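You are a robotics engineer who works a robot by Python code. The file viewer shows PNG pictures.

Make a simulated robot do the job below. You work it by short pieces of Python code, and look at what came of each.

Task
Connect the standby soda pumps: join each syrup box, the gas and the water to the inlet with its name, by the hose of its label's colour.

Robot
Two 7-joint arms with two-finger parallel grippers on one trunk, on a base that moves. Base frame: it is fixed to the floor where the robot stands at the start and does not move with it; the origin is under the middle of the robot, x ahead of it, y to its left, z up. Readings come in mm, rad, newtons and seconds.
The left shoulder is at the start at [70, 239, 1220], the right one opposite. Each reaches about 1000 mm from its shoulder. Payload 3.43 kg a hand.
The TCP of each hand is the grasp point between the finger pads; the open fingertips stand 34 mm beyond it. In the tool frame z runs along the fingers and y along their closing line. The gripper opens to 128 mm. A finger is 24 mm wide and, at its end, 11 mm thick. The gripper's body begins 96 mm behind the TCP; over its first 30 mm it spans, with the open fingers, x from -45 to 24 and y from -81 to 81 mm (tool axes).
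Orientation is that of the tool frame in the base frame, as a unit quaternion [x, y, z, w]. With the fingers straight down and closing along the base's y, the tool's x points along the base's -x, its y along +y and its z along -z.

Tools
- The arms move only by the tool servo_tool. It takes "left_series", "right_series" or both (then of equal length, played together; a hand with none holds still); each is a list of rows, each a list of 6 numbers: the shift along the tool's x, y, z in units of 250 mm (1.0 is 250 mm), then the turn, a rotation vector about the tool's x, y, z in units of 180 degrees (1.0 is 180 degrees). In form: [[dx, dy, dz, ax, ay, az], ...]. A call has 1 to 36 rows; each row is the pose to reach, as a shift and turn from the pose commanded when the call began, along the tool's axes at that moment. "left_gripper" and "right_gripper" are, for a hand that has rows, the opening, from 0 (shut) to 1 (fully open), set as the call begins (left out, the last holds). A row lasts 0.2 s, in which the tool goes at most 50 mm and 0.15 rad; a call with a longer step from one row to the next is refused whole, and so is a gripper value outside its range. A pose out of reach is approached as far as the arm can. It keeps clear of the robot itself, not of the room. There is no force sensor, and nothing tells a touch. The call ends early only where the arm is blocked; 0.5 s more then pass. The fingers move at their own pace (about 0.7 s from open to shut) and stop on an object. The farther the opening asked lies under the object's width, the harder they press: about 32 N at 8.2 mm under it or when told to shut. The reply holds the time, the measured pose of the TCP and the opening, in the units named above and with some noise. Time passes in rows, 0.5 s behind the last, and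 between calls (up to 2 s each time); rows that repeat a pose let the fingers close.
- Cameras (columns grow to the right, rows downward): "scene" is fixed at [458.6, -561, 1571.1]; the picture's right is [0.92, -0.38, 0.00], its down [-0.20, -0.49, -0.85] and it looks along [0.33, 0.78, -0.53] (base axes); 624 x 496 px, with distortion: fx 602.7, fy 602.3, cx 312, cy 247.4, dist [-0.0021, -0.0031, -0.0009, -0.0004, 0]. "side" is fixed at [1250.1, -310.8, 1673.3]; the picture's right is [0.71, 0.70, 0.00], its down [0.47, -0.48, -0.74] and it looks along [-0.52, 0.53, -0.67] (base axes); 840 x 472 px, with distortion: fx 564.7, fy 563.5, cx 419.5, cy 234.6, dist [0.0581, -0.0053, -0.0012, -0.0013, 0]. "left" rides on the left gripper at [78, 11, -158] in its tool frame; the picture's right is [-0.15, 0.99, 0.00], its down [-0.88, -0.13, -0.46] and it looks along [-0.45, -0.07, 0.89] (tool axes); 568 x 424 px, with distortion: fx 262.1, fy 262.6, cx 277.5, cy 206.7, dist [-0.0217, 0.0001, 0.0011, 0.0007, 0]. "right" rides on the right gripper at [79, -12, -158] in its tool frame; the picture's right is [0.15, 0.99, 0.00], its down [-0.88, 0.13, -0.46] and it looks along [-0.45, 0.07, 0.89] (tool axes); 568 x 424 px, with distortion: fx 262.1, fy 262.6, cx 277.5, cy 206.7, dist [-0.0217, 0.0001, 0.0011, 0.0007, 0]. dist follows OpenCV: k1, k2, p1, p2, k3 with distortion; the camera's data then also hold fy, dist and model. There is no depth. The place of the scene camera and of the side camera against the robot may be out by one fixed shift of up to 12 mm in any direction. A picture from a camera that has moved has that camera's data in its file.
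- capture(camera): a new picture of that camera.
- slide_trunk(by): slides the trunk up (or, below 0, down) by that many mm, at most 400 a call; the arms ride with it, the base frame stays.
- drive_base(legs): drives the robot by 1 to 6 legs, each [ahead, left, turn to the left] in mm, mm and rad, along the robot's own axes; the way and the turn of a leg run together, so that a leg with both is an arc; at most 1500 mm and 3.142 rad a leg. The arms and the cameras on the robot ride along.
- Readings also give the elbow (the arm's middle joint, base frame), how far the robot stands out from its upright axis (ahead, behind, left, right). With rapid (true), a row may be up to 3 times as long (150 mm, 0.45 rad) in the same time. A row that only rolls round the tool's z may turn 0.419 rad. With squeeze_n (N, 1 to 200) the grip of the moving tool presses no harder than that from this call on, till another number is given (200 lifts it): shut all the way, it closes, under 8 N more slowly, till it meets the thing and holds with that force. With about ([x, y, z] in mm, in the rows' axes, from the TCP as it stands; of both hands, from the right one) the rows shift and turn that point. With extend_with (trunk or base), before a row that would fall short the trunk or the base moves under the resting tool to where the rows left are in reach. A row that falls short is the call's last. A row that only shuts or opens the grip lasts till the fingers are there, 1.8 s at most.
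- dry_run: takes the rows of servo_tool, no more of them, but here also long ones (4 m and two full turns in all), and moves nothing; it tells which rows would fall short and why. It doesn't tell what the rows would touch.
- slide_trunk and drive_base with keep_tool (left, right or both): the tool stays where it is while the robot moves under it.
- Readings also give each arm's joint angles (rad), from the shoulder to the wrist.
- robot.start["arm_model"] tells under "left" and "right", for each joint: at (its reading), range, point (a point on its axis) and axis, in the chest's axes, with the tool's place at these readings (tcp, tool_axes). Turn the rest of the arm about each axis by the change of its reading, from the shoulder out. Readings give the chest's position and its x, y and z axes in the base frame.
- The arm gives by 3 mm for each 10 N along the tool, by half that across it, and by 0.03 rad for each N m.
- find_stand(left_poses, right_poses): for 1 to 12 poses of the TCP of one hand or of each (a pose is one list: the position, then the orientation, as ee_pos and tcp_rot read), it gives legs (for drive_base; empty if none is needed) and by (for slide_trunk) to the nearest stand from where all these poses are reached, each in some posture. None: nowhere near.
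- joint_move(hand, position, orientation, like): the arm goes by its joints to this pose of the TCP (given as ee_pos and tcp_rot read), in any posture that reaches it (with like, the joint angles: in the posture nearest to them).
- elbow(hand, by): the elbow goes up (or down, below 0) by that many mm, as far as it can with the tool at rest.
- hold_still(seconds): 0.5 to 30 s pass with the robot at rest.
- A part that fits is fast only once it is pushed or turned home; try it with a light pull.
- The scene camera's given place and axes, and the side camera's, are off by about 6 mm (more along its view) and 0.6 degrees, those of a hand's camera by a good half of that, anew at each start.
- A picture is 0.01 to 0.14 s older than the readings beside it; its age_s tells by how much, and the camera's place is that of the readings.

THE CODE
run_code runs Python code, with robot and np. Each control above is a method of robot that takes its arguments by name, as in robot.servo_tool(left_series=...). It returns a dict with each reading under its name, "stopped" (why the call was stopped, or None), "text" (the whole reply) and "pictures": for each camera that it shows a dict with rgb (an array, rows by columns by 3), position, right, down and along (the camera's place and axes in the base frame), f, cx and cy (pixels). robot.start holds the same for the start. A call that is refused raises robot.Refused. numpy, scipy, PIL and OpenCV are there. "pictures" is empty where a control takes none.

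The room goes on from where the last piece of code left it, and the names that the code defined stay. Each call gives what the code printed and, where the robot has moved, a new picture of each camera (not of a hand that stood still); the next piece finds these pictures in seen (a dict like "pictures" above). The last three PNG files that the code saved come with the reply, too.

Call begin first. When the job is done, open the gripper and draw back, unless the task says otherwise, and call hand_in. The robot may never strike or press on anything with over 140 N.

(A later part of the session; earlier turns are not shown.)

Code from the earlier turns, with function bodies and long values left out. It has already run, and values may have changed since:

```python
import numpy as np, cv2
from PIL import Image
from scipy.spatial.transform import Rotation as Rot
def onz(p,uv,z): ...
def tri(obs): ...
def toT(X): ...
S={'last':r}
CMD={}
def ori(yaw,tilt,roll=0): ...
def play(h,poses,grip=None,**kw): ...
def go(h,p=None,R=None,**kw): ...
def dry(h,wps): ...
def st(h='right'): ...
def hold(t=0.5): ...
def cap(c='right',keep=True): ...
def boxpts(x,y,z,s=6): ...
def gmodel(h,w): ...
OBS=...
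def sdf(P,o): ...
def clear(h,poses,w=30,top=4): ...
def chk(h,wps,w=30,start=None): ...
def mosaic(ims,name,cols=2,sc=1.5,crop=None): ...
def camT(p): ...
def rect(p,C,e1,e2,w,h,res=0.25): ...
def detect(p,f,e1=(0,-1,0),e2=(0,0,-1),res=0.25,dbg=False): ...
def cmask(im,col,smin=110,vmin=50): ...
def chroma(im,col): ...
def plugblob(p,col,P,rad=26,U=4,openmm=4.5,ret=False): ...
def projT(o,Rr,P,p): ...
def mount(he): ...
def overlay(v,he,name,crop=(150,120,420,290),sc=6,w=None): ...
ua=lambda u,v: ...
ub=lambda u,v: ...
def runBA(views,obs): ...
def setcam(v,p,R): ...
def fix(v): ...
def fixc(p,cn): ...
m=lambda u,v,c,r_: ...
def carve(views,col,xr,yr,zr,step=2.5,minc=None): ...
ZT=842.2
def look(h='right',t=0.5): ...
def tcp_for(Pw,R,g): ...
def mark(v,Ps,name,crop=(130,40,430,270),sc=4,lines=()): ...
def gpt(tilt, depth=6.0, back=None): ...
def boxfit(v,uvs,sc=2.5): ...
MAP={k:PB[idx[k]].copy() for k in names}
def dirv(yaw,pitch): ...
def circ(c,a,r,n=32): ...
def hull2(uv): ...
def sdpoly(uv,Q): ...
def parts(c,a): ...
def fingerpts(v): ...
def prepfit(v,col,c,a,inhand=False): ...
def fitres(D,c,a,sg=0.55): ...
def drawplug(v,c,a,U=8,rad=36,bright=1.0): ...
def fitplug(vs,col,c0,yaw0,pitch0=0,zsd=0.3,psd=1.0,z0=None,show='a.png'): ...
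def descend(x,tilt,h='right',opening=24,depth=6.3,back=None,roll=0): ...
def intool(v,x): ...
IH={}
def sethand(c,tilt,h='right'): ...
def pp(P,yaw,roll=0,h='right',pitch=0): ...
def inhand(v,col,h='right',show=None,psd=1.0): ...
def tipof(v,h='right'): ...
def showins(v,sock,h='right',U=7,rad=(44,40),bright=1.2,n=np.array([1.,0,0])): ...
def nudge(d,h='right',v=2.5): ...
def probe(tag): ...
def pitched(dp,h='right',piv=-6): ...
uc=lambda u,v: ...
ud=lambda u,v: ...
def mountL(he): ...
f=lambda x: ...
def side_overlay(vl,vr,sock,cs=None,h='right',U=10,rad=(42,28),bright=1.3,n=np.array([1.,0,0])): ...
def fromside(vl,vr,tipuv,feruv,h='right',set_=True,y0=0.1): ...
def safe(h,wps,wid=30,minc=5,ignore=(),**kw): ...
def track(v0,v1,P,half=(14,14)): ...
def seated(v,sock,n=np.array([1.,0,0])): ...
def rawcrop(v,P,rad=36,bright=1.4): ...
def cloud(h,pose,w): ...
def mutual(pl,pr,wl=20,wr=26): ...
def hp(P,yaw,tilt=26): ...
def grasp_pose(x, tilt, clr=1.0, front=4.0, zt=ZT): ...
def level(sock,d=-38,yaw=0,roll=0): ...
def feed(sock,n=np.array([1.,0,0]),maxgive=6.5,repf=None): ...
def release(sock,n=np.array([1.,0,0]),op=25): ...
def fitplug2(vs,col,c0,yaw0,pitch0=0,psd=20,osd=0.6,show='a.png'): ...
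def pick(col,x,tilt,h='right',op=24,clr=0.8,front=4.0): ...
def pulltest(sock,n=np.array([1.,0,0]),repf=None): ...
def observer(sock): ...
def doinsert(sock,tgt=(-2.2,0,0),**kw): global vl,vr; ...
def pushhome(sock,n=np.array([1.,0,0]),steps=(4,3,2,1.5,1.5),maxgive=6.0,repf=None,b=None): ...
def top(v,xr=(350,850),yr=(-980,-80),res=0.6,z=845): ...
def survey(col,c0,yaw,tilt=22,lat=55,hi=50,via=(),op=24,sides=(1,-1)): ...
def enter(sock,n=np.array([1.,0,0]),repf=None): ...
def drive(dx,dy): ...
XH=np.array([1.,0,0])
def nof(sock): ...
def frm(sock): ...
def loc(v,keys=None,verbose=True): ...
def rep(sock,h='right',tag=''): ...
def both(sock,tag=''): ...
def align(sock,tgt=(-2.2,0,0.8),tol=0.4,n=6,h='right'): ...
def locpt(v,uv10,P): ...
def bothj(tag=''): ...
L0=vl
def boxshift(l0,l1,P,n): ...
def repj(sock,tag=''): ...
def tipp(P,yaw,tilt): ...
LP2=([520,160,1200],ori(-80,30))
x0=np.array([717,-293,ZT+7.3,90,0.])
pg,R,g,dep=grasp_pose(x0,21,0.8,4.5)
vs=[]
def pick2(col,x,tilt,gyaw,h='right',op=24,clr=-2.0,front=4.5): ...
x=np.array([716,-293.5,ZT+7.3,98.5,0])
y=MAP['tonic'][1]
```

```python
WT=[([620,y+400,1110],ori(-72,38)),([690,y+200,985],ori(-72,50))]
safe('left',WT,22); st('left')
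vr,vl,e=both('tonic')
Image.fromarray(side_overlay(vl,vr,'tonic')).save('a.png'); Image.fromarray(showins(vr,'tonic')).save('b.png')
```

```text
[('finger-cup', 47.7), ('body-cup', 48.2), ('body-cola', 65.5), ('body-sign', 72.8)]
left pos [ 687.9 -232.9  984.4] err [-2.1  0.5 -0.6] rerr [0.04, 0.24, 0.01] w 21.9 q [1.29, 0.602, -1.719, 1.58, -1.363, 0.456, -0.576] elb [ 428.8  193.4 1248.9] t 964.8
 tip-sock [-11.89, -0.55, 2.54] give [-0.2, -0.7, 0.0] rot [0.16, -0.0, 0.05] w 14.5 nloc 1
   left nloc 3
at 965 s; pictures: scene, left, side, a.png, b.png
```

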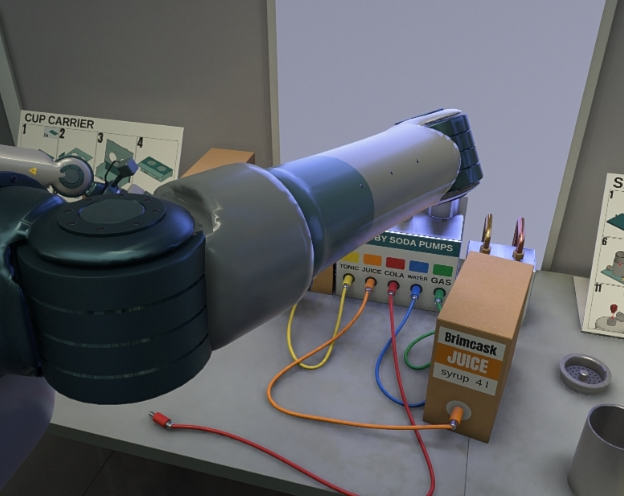

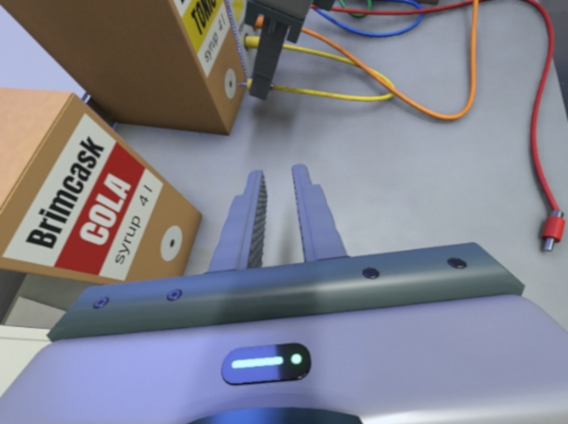

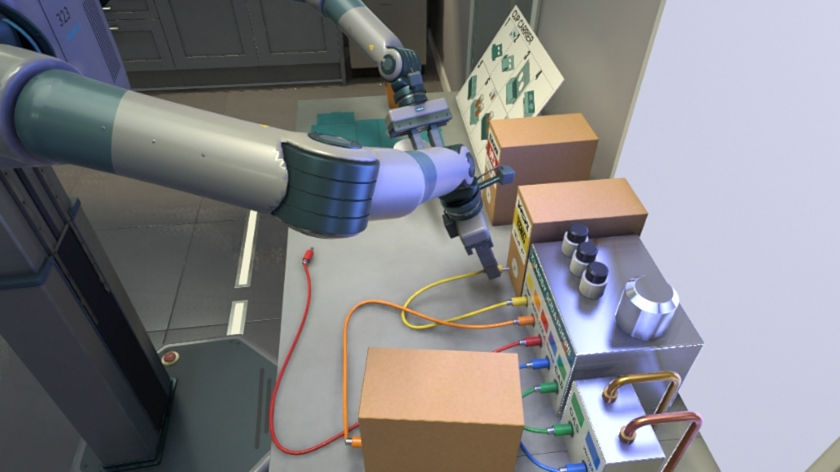

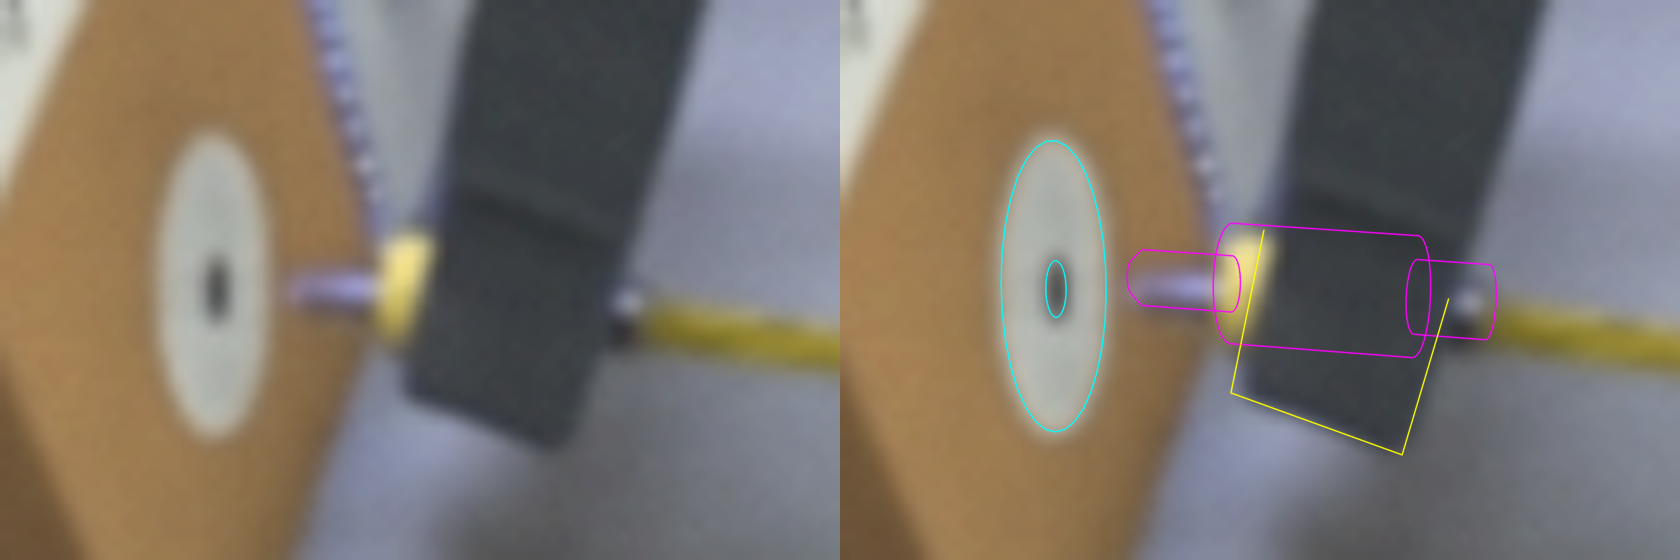

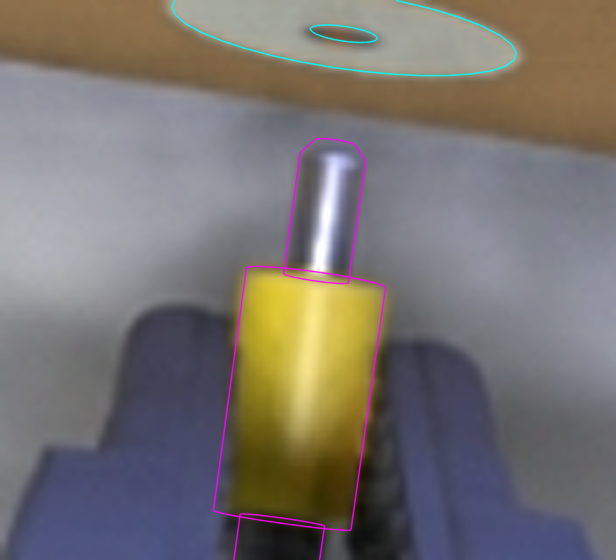

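```python
fromside(vl,vr,(290,292),(659,314),y0=0.0)
def mkrep(PJ_):
    def repb(sock,tag=''):
        n=nof(sock); v=look('right'); l=fix(cap('left',False)); l=setcam(l,L0['tool'][0],L0['tool'][1]); bs=boxshift(L0,l,PJ_,n); F=frm(sock)
        v=setcam(v,v['tool'][0]+S['rsh'],v['tool'][1]); e=tipof(v)-MAP[sock]; S['bs']=bs[0]
        print(tag,'tip-sock',(F@e).round(2).tolist(),'give',(F@(v['tool'][0]-CMD['right'][0])).round(1).tolist(),'rot',np.degrees(Rot.from_matrix(v['tool'][1]@CMD['right'][1].T).as_rotvec()).round(2).tolist(),'w',v['w'],'box',bs); S['l']=l
        return v,e
    return repb
level('tonic',-33); align('tonic',(-2.5,0,0.6),tol=0.45,n=5); vr,vl,e=both('tonic'); L0=vl
sh=[]
for i in range(3):
    v=look('right'); v2=loc(v,verbose=False); sh.append(v2['tool'][0]-v['tool'][0])
S['rsh']=np.mean(sh,0); print(np.array(sh))
Image.fromarray(side_overlay(vl,vr,'tonic')).save('a.png'); Image.fromarray(showins(vr,'tonic')).save('b.png')
```

```text
tip [30.   0.  42.8] fer [-18.9   0.   23.1] L 52.8 tilt 21.9 c [ 3.6  0.  32.1]
  al tip-sock [-5.55, 1.04, 2.3] give [-0.1, 0.5, 2.2] rot [-0.23, -0.17, -0.01] w 14.5 nloc 2
  al tip-sock [-2.55, 0.74, 0.72] give [0.1, 1.0, 1.9] rot [-0.15, -0.25, -0.03] w 14.5 nloc 1
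  al tip-sock [-4.16, -1.38, 0.78] give [-1.6, -0.6, 2.0] rot [-0.17, -0.24, -0.07] w 14.5 nloc 0
  al tip-sock [-1.46, 0.62, -0.17] give [-0.3, 0.3, 1.2] rot [-0.12, -0.17, -0.01] w 14.5 nloc 1
  al tip-sock [-1.82, 0.04, 0.43] give [0.3, 0.2, 1.3] rot [-0.12, -0.17, -0.02] w 14.5 nloc 1
 tip-sock [-2.99, -2.03, 0.66] give [-0.9, -1.9, 1.5] rot [-0.14, -0.19, 0.03] w 14.5 nloc 0
   left nloc 2
[[0. 0. 0.]
 [0. 0. 0.]
 [0. 0. 0.]]
at 974 s; pictures: scene, right, side, a.png, b.png
```

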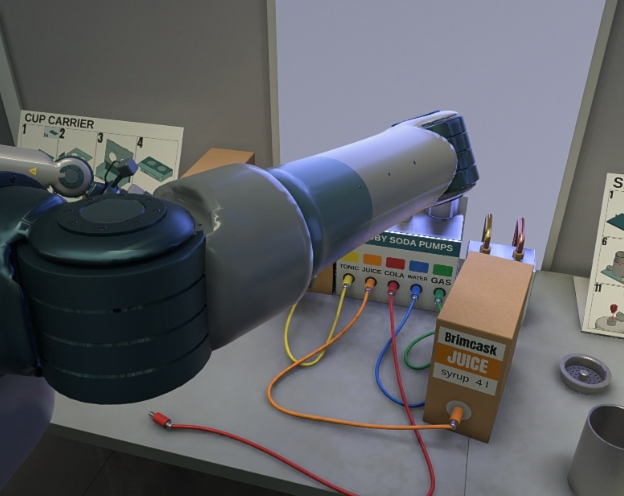

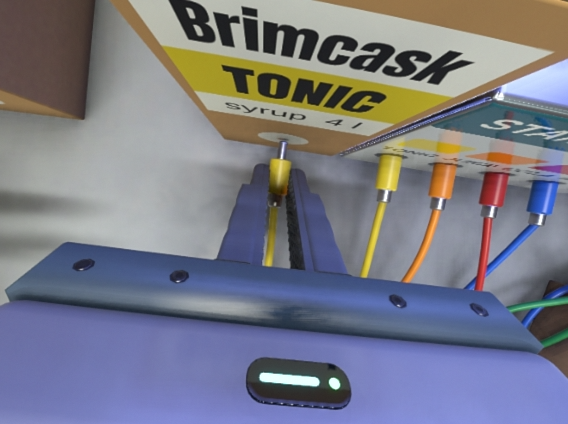

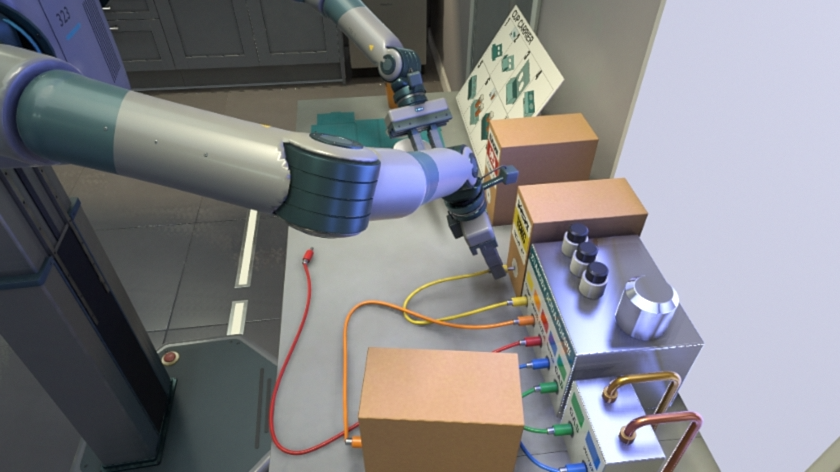

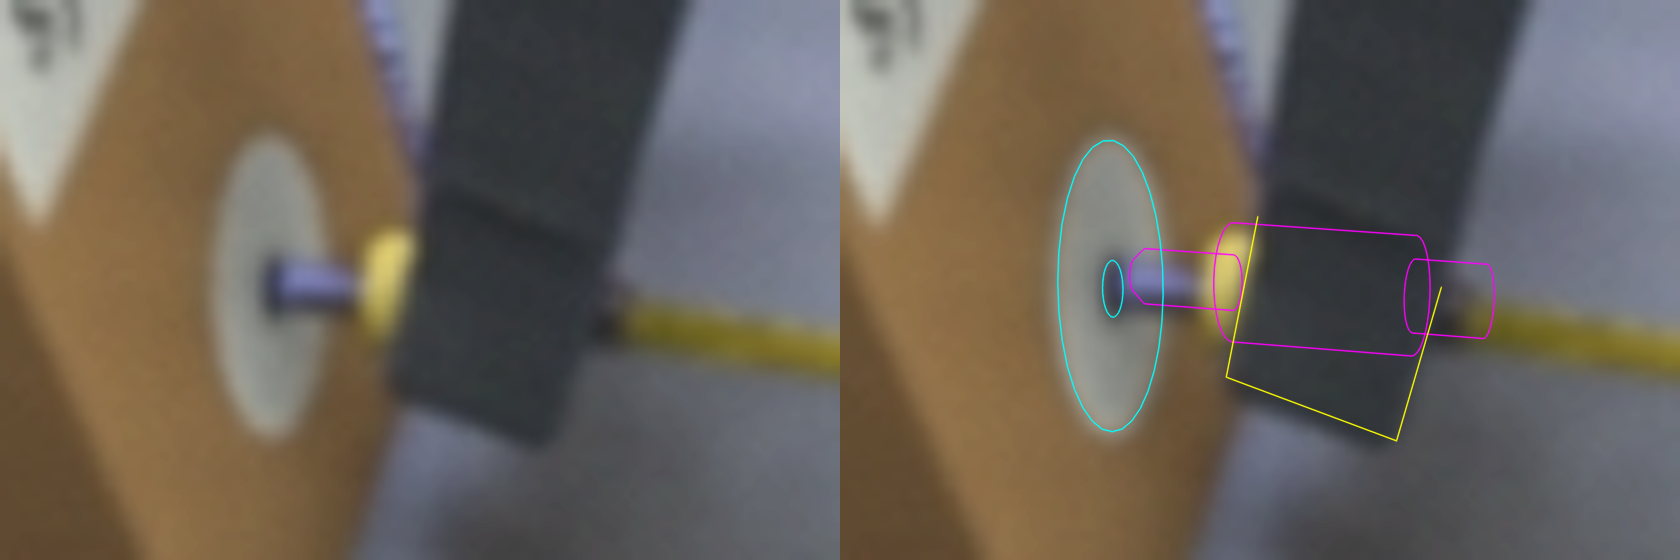

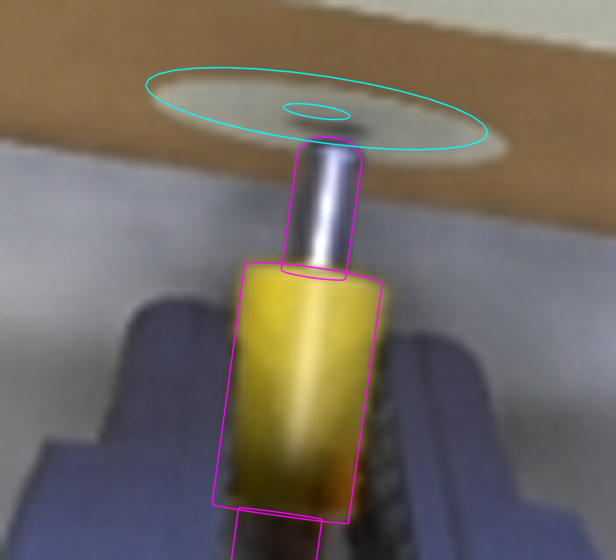

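```python
S['rsh']=np.array([1.5,1.8,0.]); rept=mkrep(np.array([813.6,-418,945.]))
r_=enter('tonic',XH,rept)
vr,e=rept('tonic'); Image.fromarray(side_overlay(S['l'],vr,'tonic')).save('a.png'); Image.fromarray(showins(vr,'tonic')).save('b.png')
```

```text
start tip-sock [-1.49, -0.23, 0.73] give [0.6, -0.1, 1.6] rot [-0.14, -0.19, 0.03] w 14.5 box (0.0, 1.0)
entry tip-sock [2.32, 1.1, 0.64] give [-0.5, 1.2, 1.6] rot [-0.12, -0.05, 0.14] w 14.5 box (0.2, 1.0)
in9 tip-sock [7.88, 1.92, 0.62] give [-1.1, 2.0, 1.4] rot [-0.05, -0.23, 0.02] w 14.5 box (0.2, 1.0)
   give 1.7
 tip-sock [7.84, 1.97, 0.62] give [-1.2, 2.1, 1.4] rot [-0.05, -0.23, 0.02] w 14.5 box (0.2, 1.0)
at 978 s; pictures: scene, right, side, a.png, b.png
```

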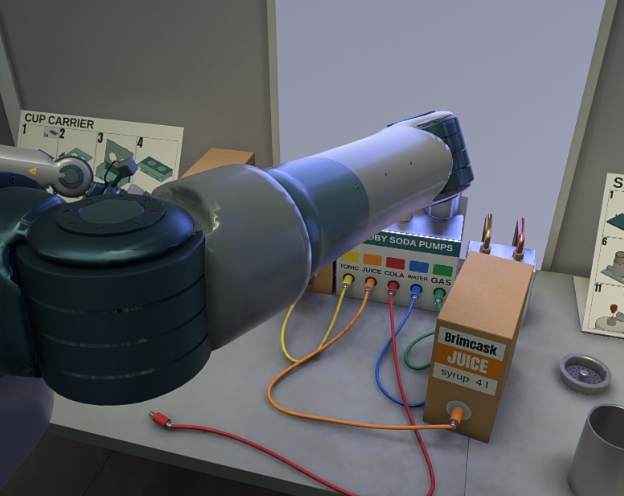

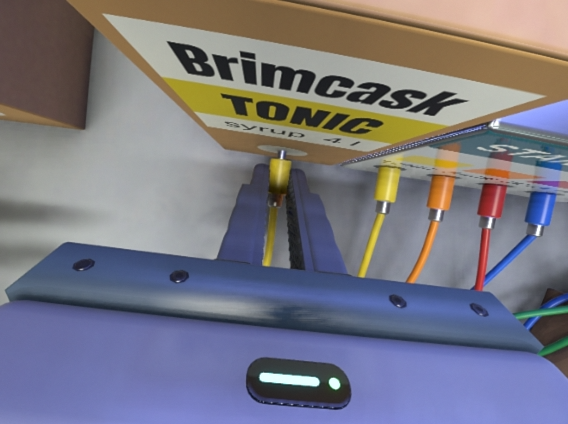

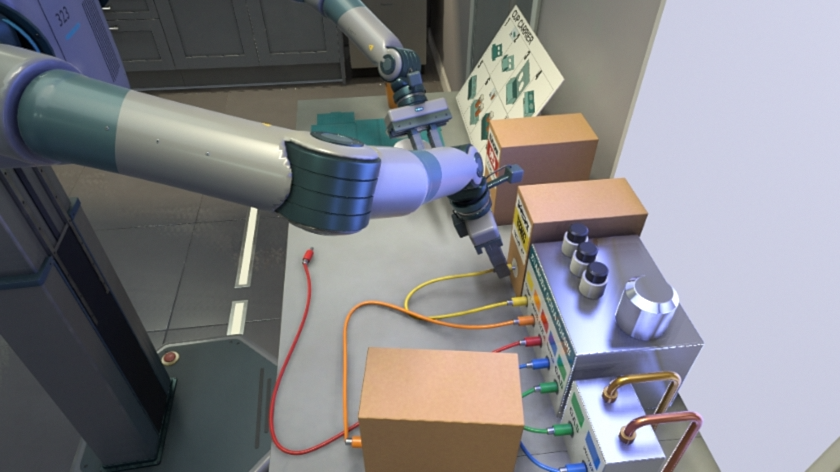

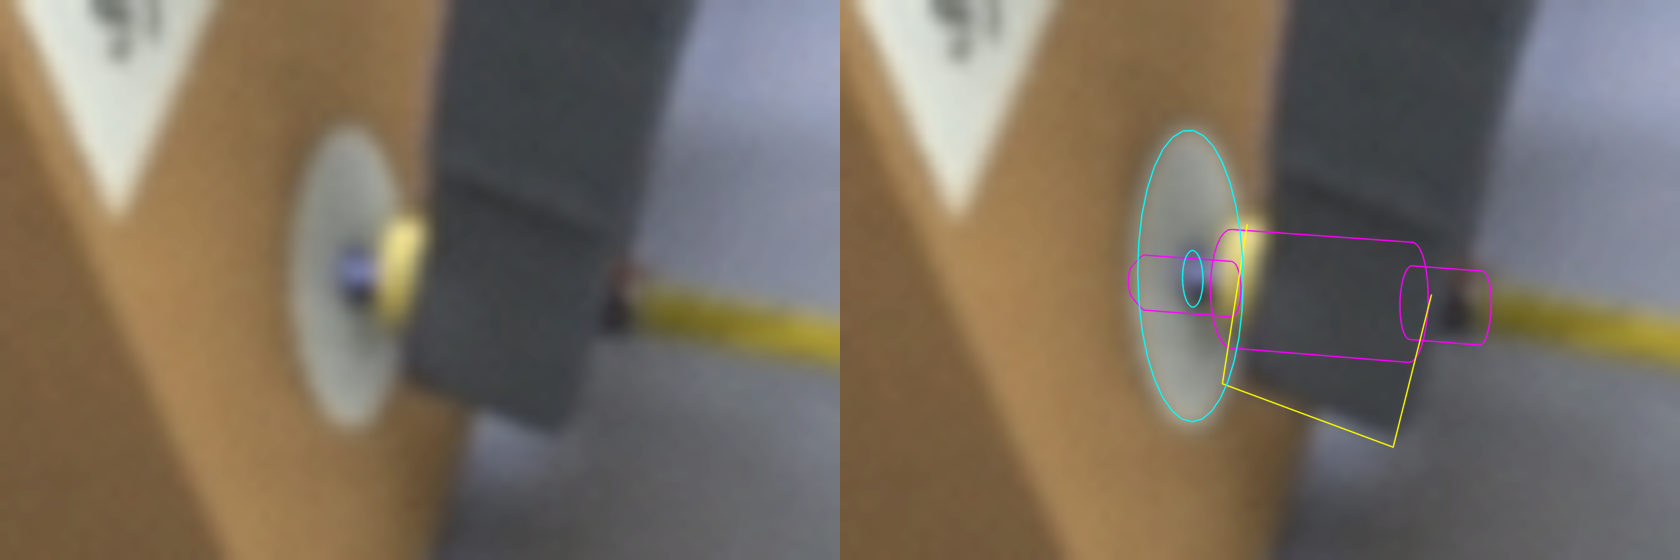

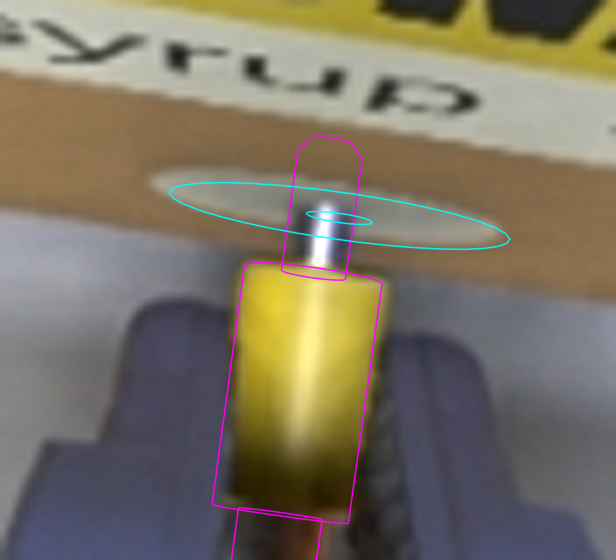

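```python
S['rsh']=np.array([0.6,0.,0.]); b=0.0
for d in (5,2.5,2,1.5,1.5):
    nudge([d,0,0],v=2); v,e=rept('tonic',tag='push'); gv=b-(v['tool'][0]-CMD['right'][0])[0]; print('   give',round(gv,1))
    if gv>6.5 or S['bs']>2.5 or (e[0]>13.0 and gv>4.8): break
S['home']=(v,e,gv,b)
vr=v; Image.fromarray(side_overlay(S['l'],vr,'tonic')).save('a.png'); Image.fromarray(showins(vr,'tonic')).save('b.png')
```

```text
push tip-sock [9.18, -0.29, 1.48] give [-4.6, -0.0, 2.6] rot [-0.16, 0.2, -0.1] w 14.5 box (0.8, 0.99)
   give 4.6
push tip-sock [12.87, 0.11, 0.47] give [-3.4, 0.3, 1.6] rot [-0.22, 0.16, -0.02] w 14.5 box (0.6, 0.99)
   give 3.4
push tip-sock [14.75, -0.26, 1.88] give [-3.5, -0.1, 3.0] rot [-0.15, 0.28, -0.04] w 14.5 box (0.8, 0.99)
   give 3.5
push tip-sock [13.22, 0.32, 1.77] give [-6.4, 0.6, 3.2] rot [-0.13, 0.58, -0.1] w 14.5 box (0.8, 0.99)
   give 6.4
at 984 s; pictures: scene, right, side, a.png, b.png
```

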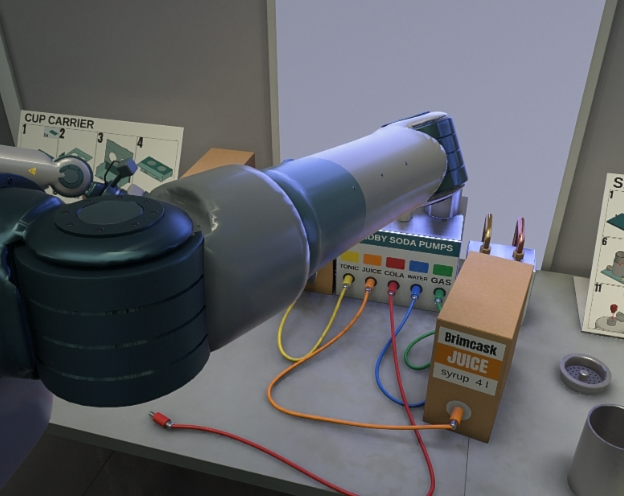

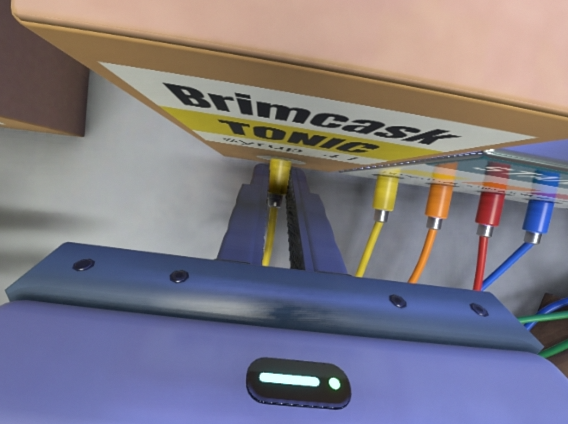

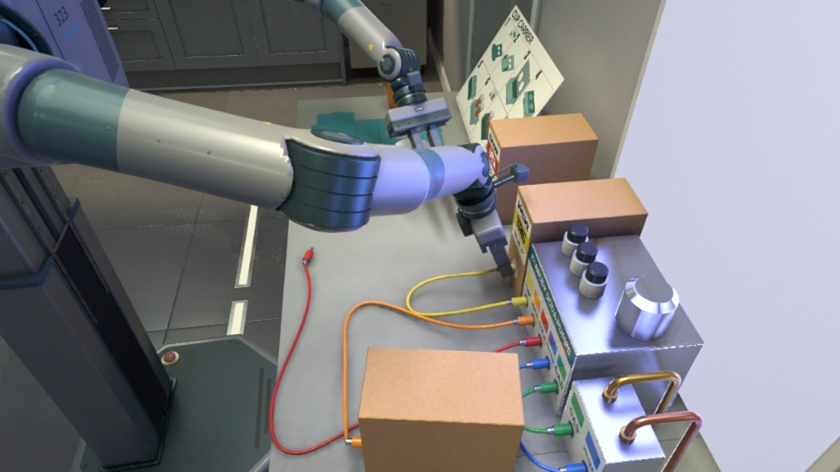

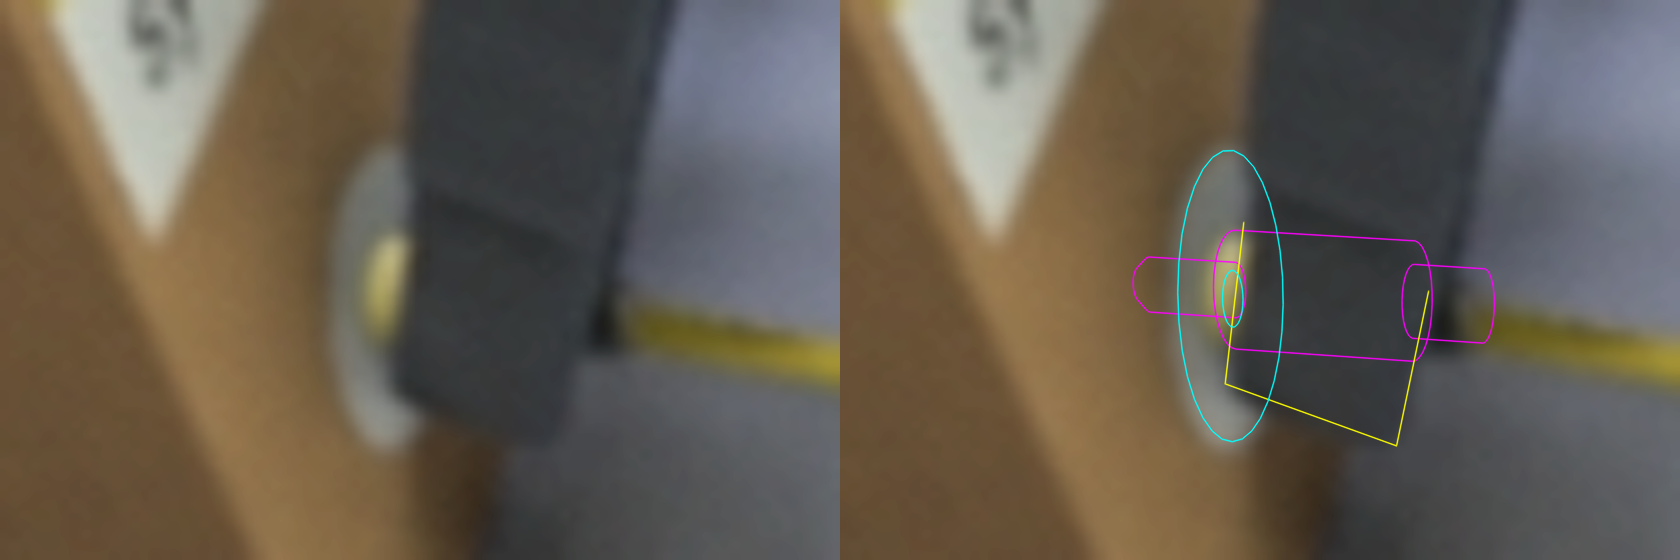

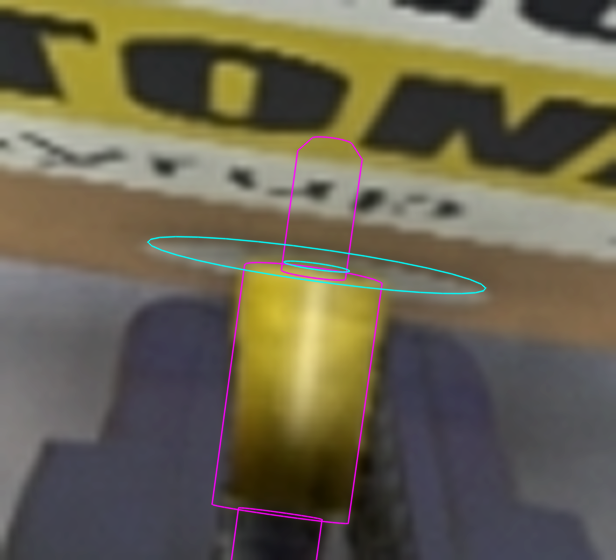

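```python
v,e,gv,b=S['home']; S['home']=(v,e,5.6,b)
pulltest('tonic',XH,rept)
vr,vl=release('tonic')
safe('left',[WT[0],LP2],22)
safe('right',[([700,-420,1010],ori(10,22)),([520,-360,1030],ori(55,18))],25)
v=look('right'); Image.fromarray(top(v,(330,650),(-600,-150),0.4,z=848)).save('b.png'); st('right')
```

```text
relax tip-sock [13.75, -0.94, 1.6] give [-0.4, -0.8, 2.5] rot [-0.13, -0.11, -0.01] w 14.5 box (-0.1, 0.99)
pull tip-sock [14.71, 0.47, 1.63] give [2.1, 0.6, 2.2] rot [-0.04, -0.58, 0.05] w 14.5 box (-0.3, 0.99)
pull give 2.1 plug moved (left cam): relax ([1.64, 0.0, -1.84], 0.97) pull ([0.89, 0.0, -2.19], 0.98)
reseat tip-sock [13.16, 0.5, 1.06] give [-5.0, 0.8, 2.3] rot [-0.24, 0.35, -0.11] w 14.5 box (0.8, 0.99)
[('finger-cup', 47.7), ('body-cup', 56.8), ('body-cola', 72.5), ('body-sign', 73.1)]
[('finger-tonic', 34.7), ('finger-pump', 50.8), ('body-tonic', 74.0), ('finger-table', 91.1)]
right pos [ 519.9 -359.6 1032.6] err [-0.1  0.4  2.6] rerr [0.07, -0.17, -0.08] w 24.7 q [1.707, 0.625, -2.066, 2.232, -1.995, 0.942, 0.806] elb [ 462.9 -730.  1391.7] t 1005.0
at 1005 s; pictures: scene, right, left, side, a.png, b.png
```

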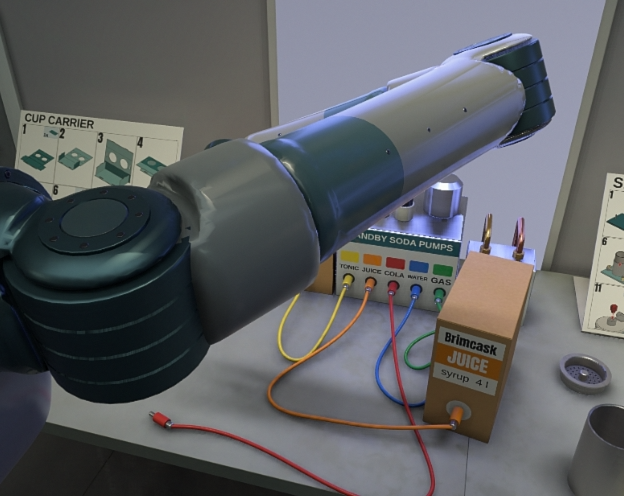

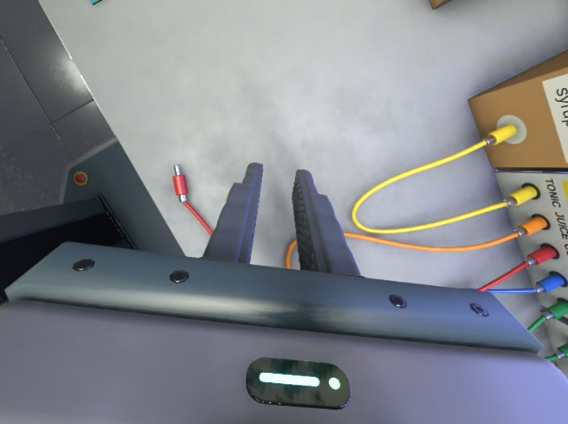

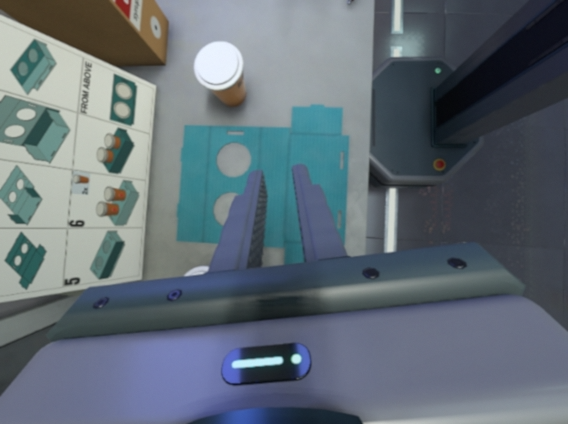

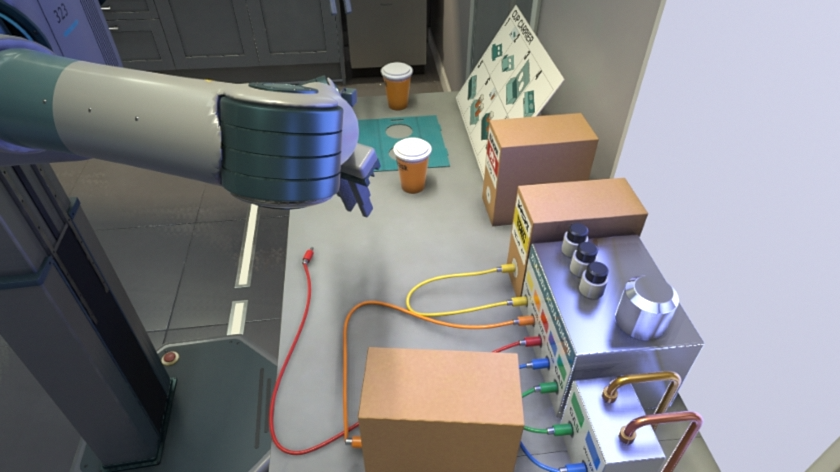

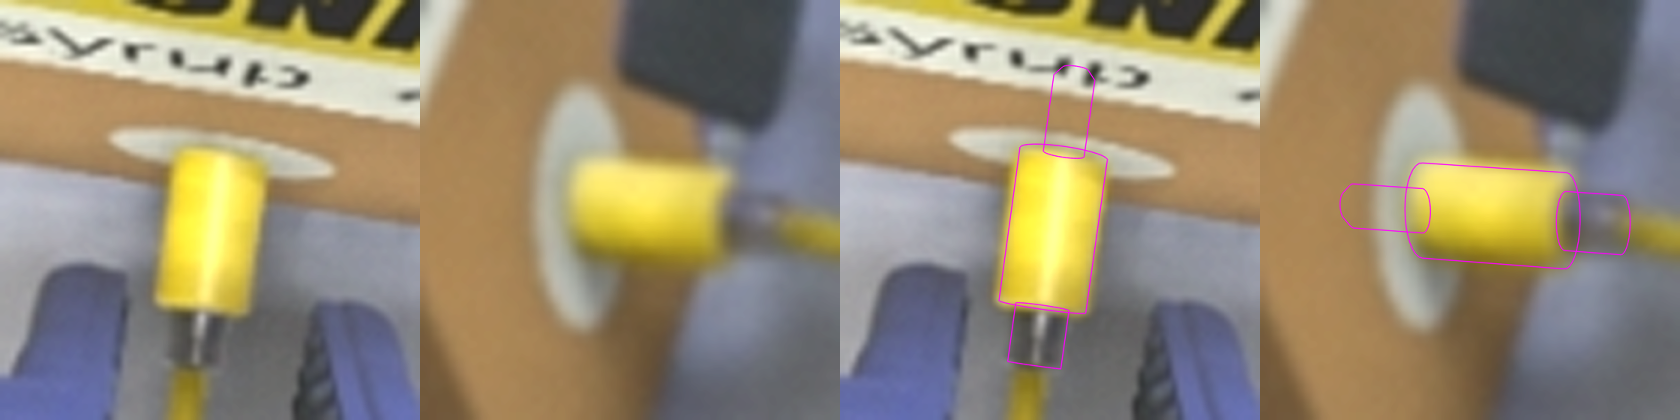

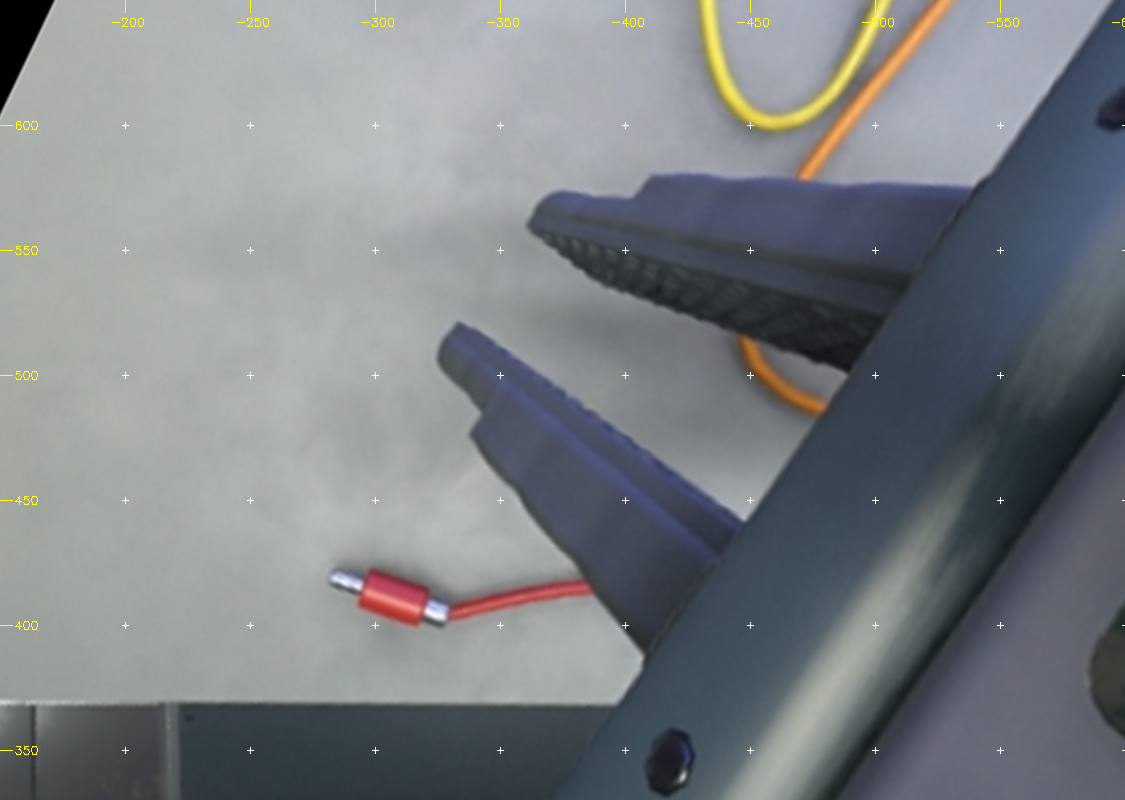

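```python
sd=fixc(cap('side'),'side'); c2=toT(onz(sd,(396,70),965)); c1=toT(onz(sd,(412,148),965)); print(c1,c2)
OBS['cup2']=([c2[0],c2[1],902],[48,48,64],0)
xr1=survey('red',(411,-308),70,lat=40,hi=42,sides=(-1,1),via=[([470,-330,960],ori(68,20))]); st('right')
```

```text
[ 652.  -114.8  965. ] [652.7 265.6 965. ]
[('finger-table', 42.8), ('body-table', 151.0), ('finger-cup', 212.2), ('wrist-table', 223.3)]
[('finger-table', 42.8), ('body-table', 151.0), ('wrist-table', 223.3), ('finger-cup', 233.4)]
[('finger-table', 35.8), ('body-table', 144.0), ('wrist-table', 216.3), ('cam-table', 228.0)]
plug [ 410.4 -307.5  848.2   71.1   -0.8] sd [0.5 0.5 1.7 0.5 3. ] rms 0.137
right pos [ 405.5 -321.6  915.3] err [-0.4  0.4  1.3] rerr [-0.24, 0.2, -0.03] w 24.7 q [1.351, 0.557, -2.115, 2.328, -2.492, 0.986, 0.866] elb [ 465.5 -706.3 1261.5] t 1013.3
at 1013 s; pictures: scene, right, side, a.png
```

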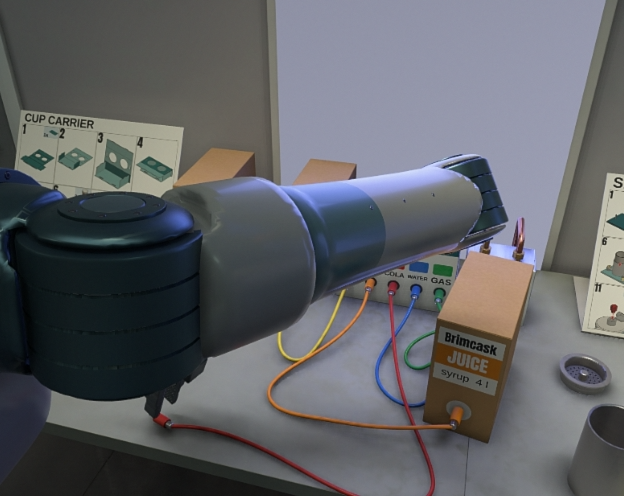

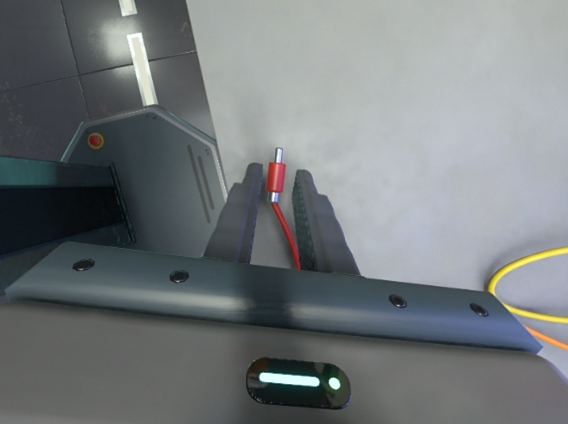

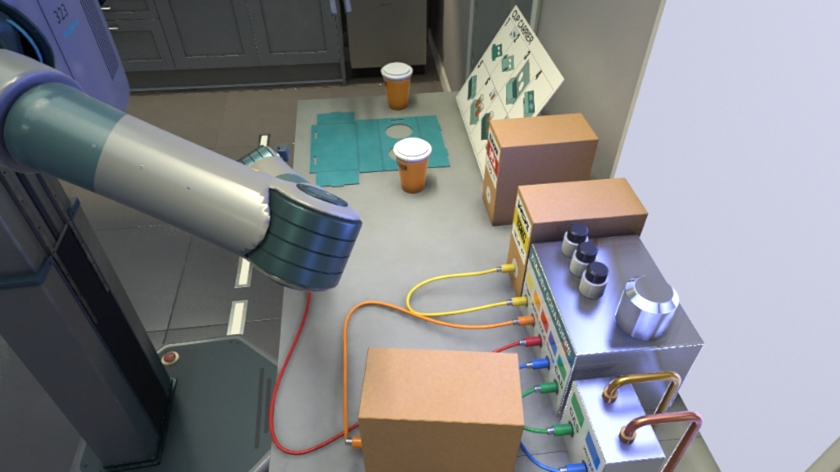

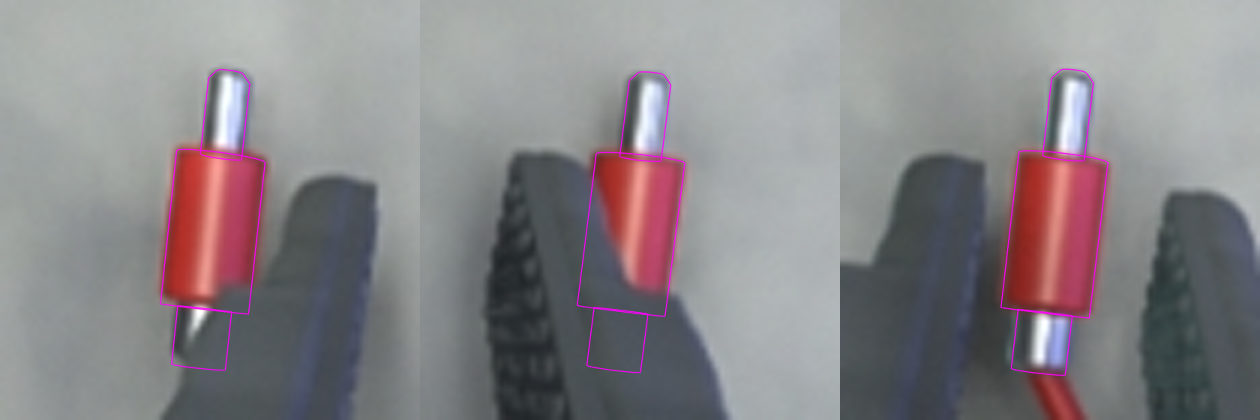

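```python
x=xr1.copy(); x[2]=ZT+7.3; x[4]=0
x2=pick('red',x,21,clr=-2.3,front=4.5); st('right')
vl=fix(cap('left')); sd=fixc(cap('side'),'side')
mosaic([cv2.resize(vl['rgb'][23:123,170:280],None,fx=6,fy=6,interpolation=cv2.INTER_CUBIC),cv2.resize(sd['rgb'][110:210,360:470],None,fx=6,fy=6,interpolation=cv2.INTER_CUBIC)],'b.png',2,1)
X,res=tri([(vl,(219,62)),(sd,(412,148))]); print(toT(X),res)
```

```text
[('finger-table', 10.9), ('body-table', 120.5), ('wrist-table', 193.4), ('cam-table', 203.1)]
plug [ 409.6 -307.6  849.5   70.6   -0. ] rms 0.142
plug [ 410.1 -307.9  849.5   70.8   -0. ] rms 0.142
 before close [ 4.2  0.8 30.4] want [ 4.4  0.  30.1]
plug [ 409.7 -308.2  849.5   70.2   -0. ] rms 0.168
 closed [ 4.1  0.1 30.6] w 14.6
right pos [ 406.  -321.4  877.1] err [ 0.1 -1.3  1.3] rerr [0.02, 0.08, 0.19] w 14.6 q [1.276, 0.543, -2.126, 2.251, -2.536, 0.962, 0.831] elb [ 456.5 -703.4 1229.3] t 1019.5
[653.6 -91.2 948.9] [1.1 1.1]
at 1020 s; pictures: scene, right, side, a.png, b.png
```

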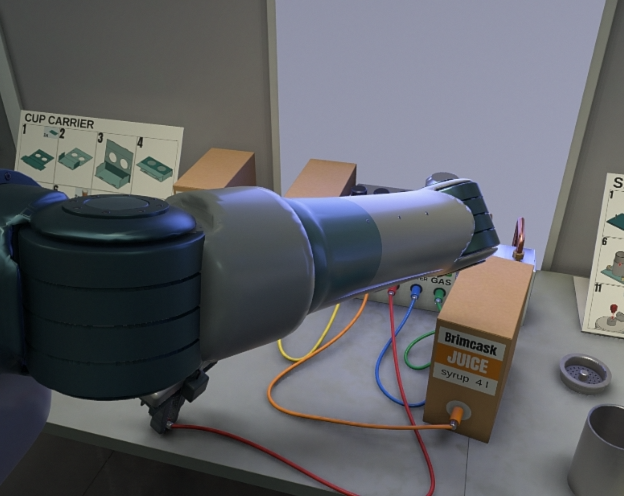

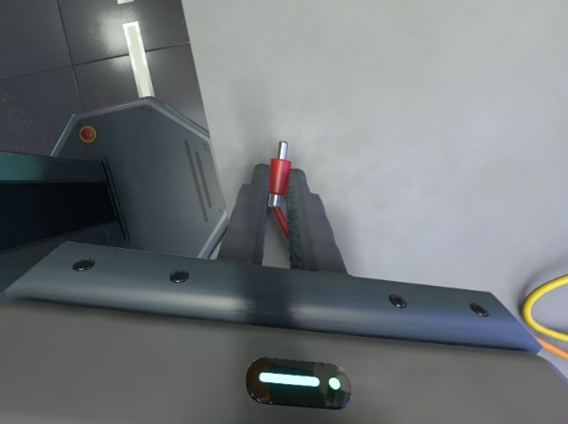

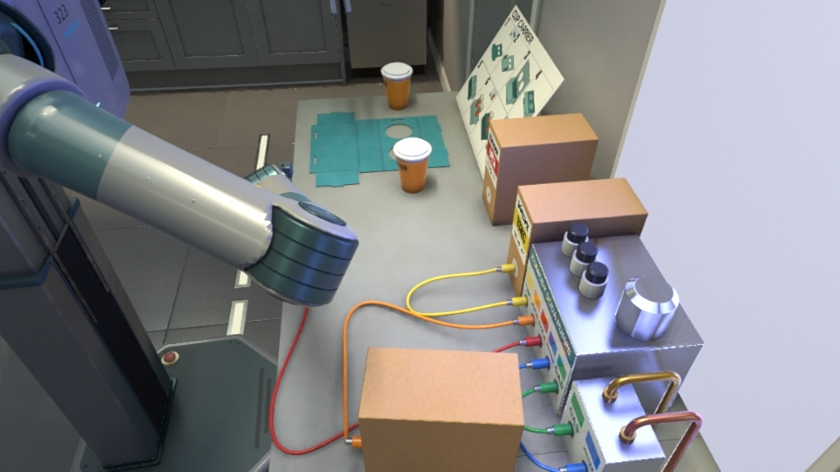

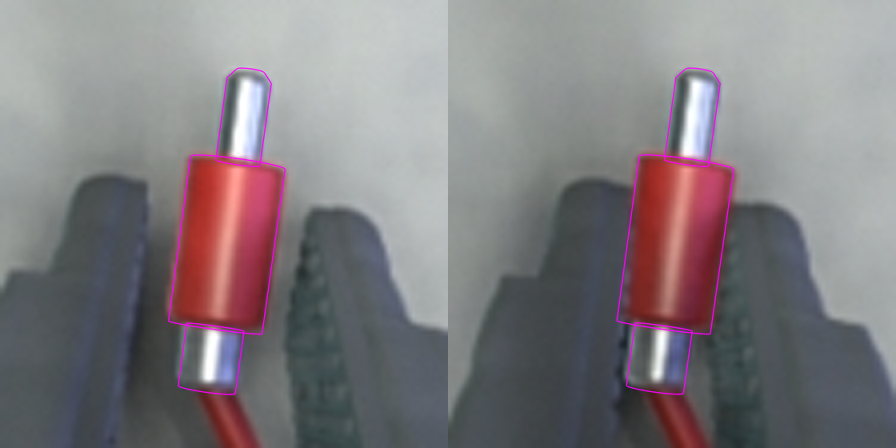

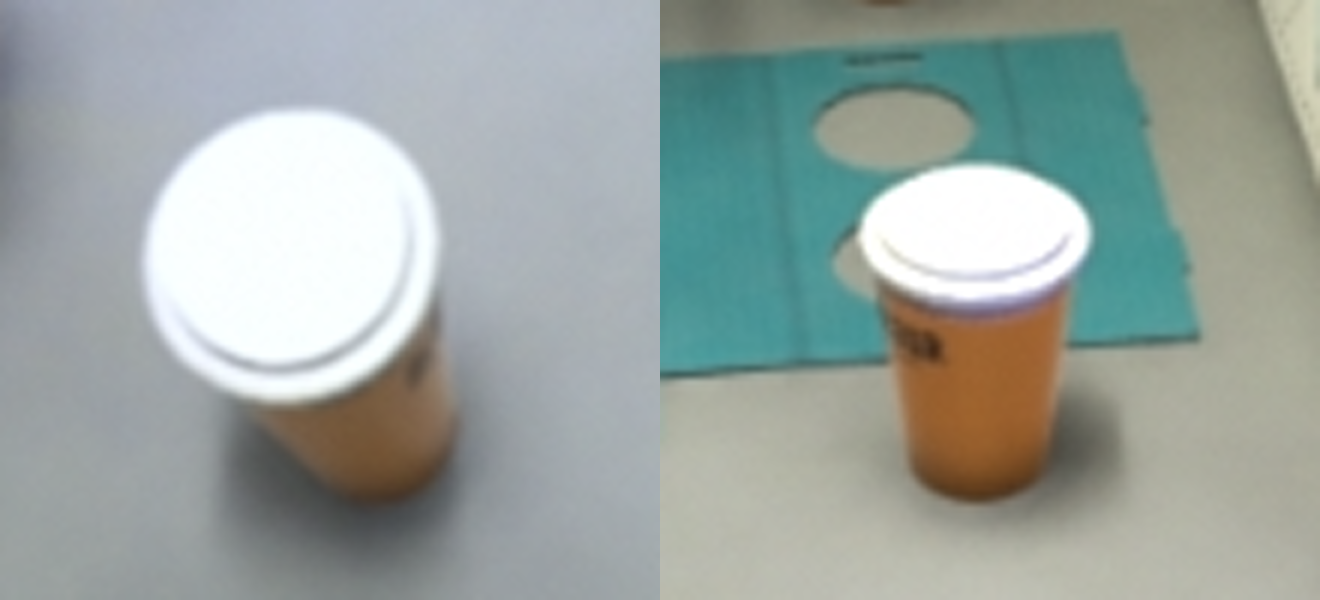

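```python
OBS['cup']=([653,-90,900],[46,46,60],0); OBS['cup2']=([653,290,900],[50,55,60],0)
safe('right',[pp([412,-304,875],70),pp([450,-230,882],65),pp([510,-185,885],52)],15,ignore=('finger-table',),v=13,w=0.07)
sd1=fixc(cap('side'),'side')
safe('right',[pp([590,-225,888],28),pp([660,-235,890],12)],15,v=12,w=0.07)
sd2=fixc(cap('side'),'side'); st('right')
mosaic([sd1['rgb'],sd2['rgb']],'a.png',2,2.5,(250,170,600,472))
```

```text
[('finger-table', 10.6), ('finger-cup', 93.9), ('body-table', 120.2), ('body-cup', 134.8)]
[('finger-table', 34.3), ('body-cup', 56.8), ('finger-cup', 69.6), ('cam-cola', 123.9)]
right pos [ 645.2 -238.4  919.7] err [-0.3 -0.4  2.7] rerr [-0.32, -0.42, 0.11] w 14.6 q [1.285, 0.25, -1.782, 1.644, -2.258, 1.236, 1.388] elb [ 500.7 -576.9 1236.1] t 1029.2
at 1029 s; pictures: scene, right, side, a.png
```

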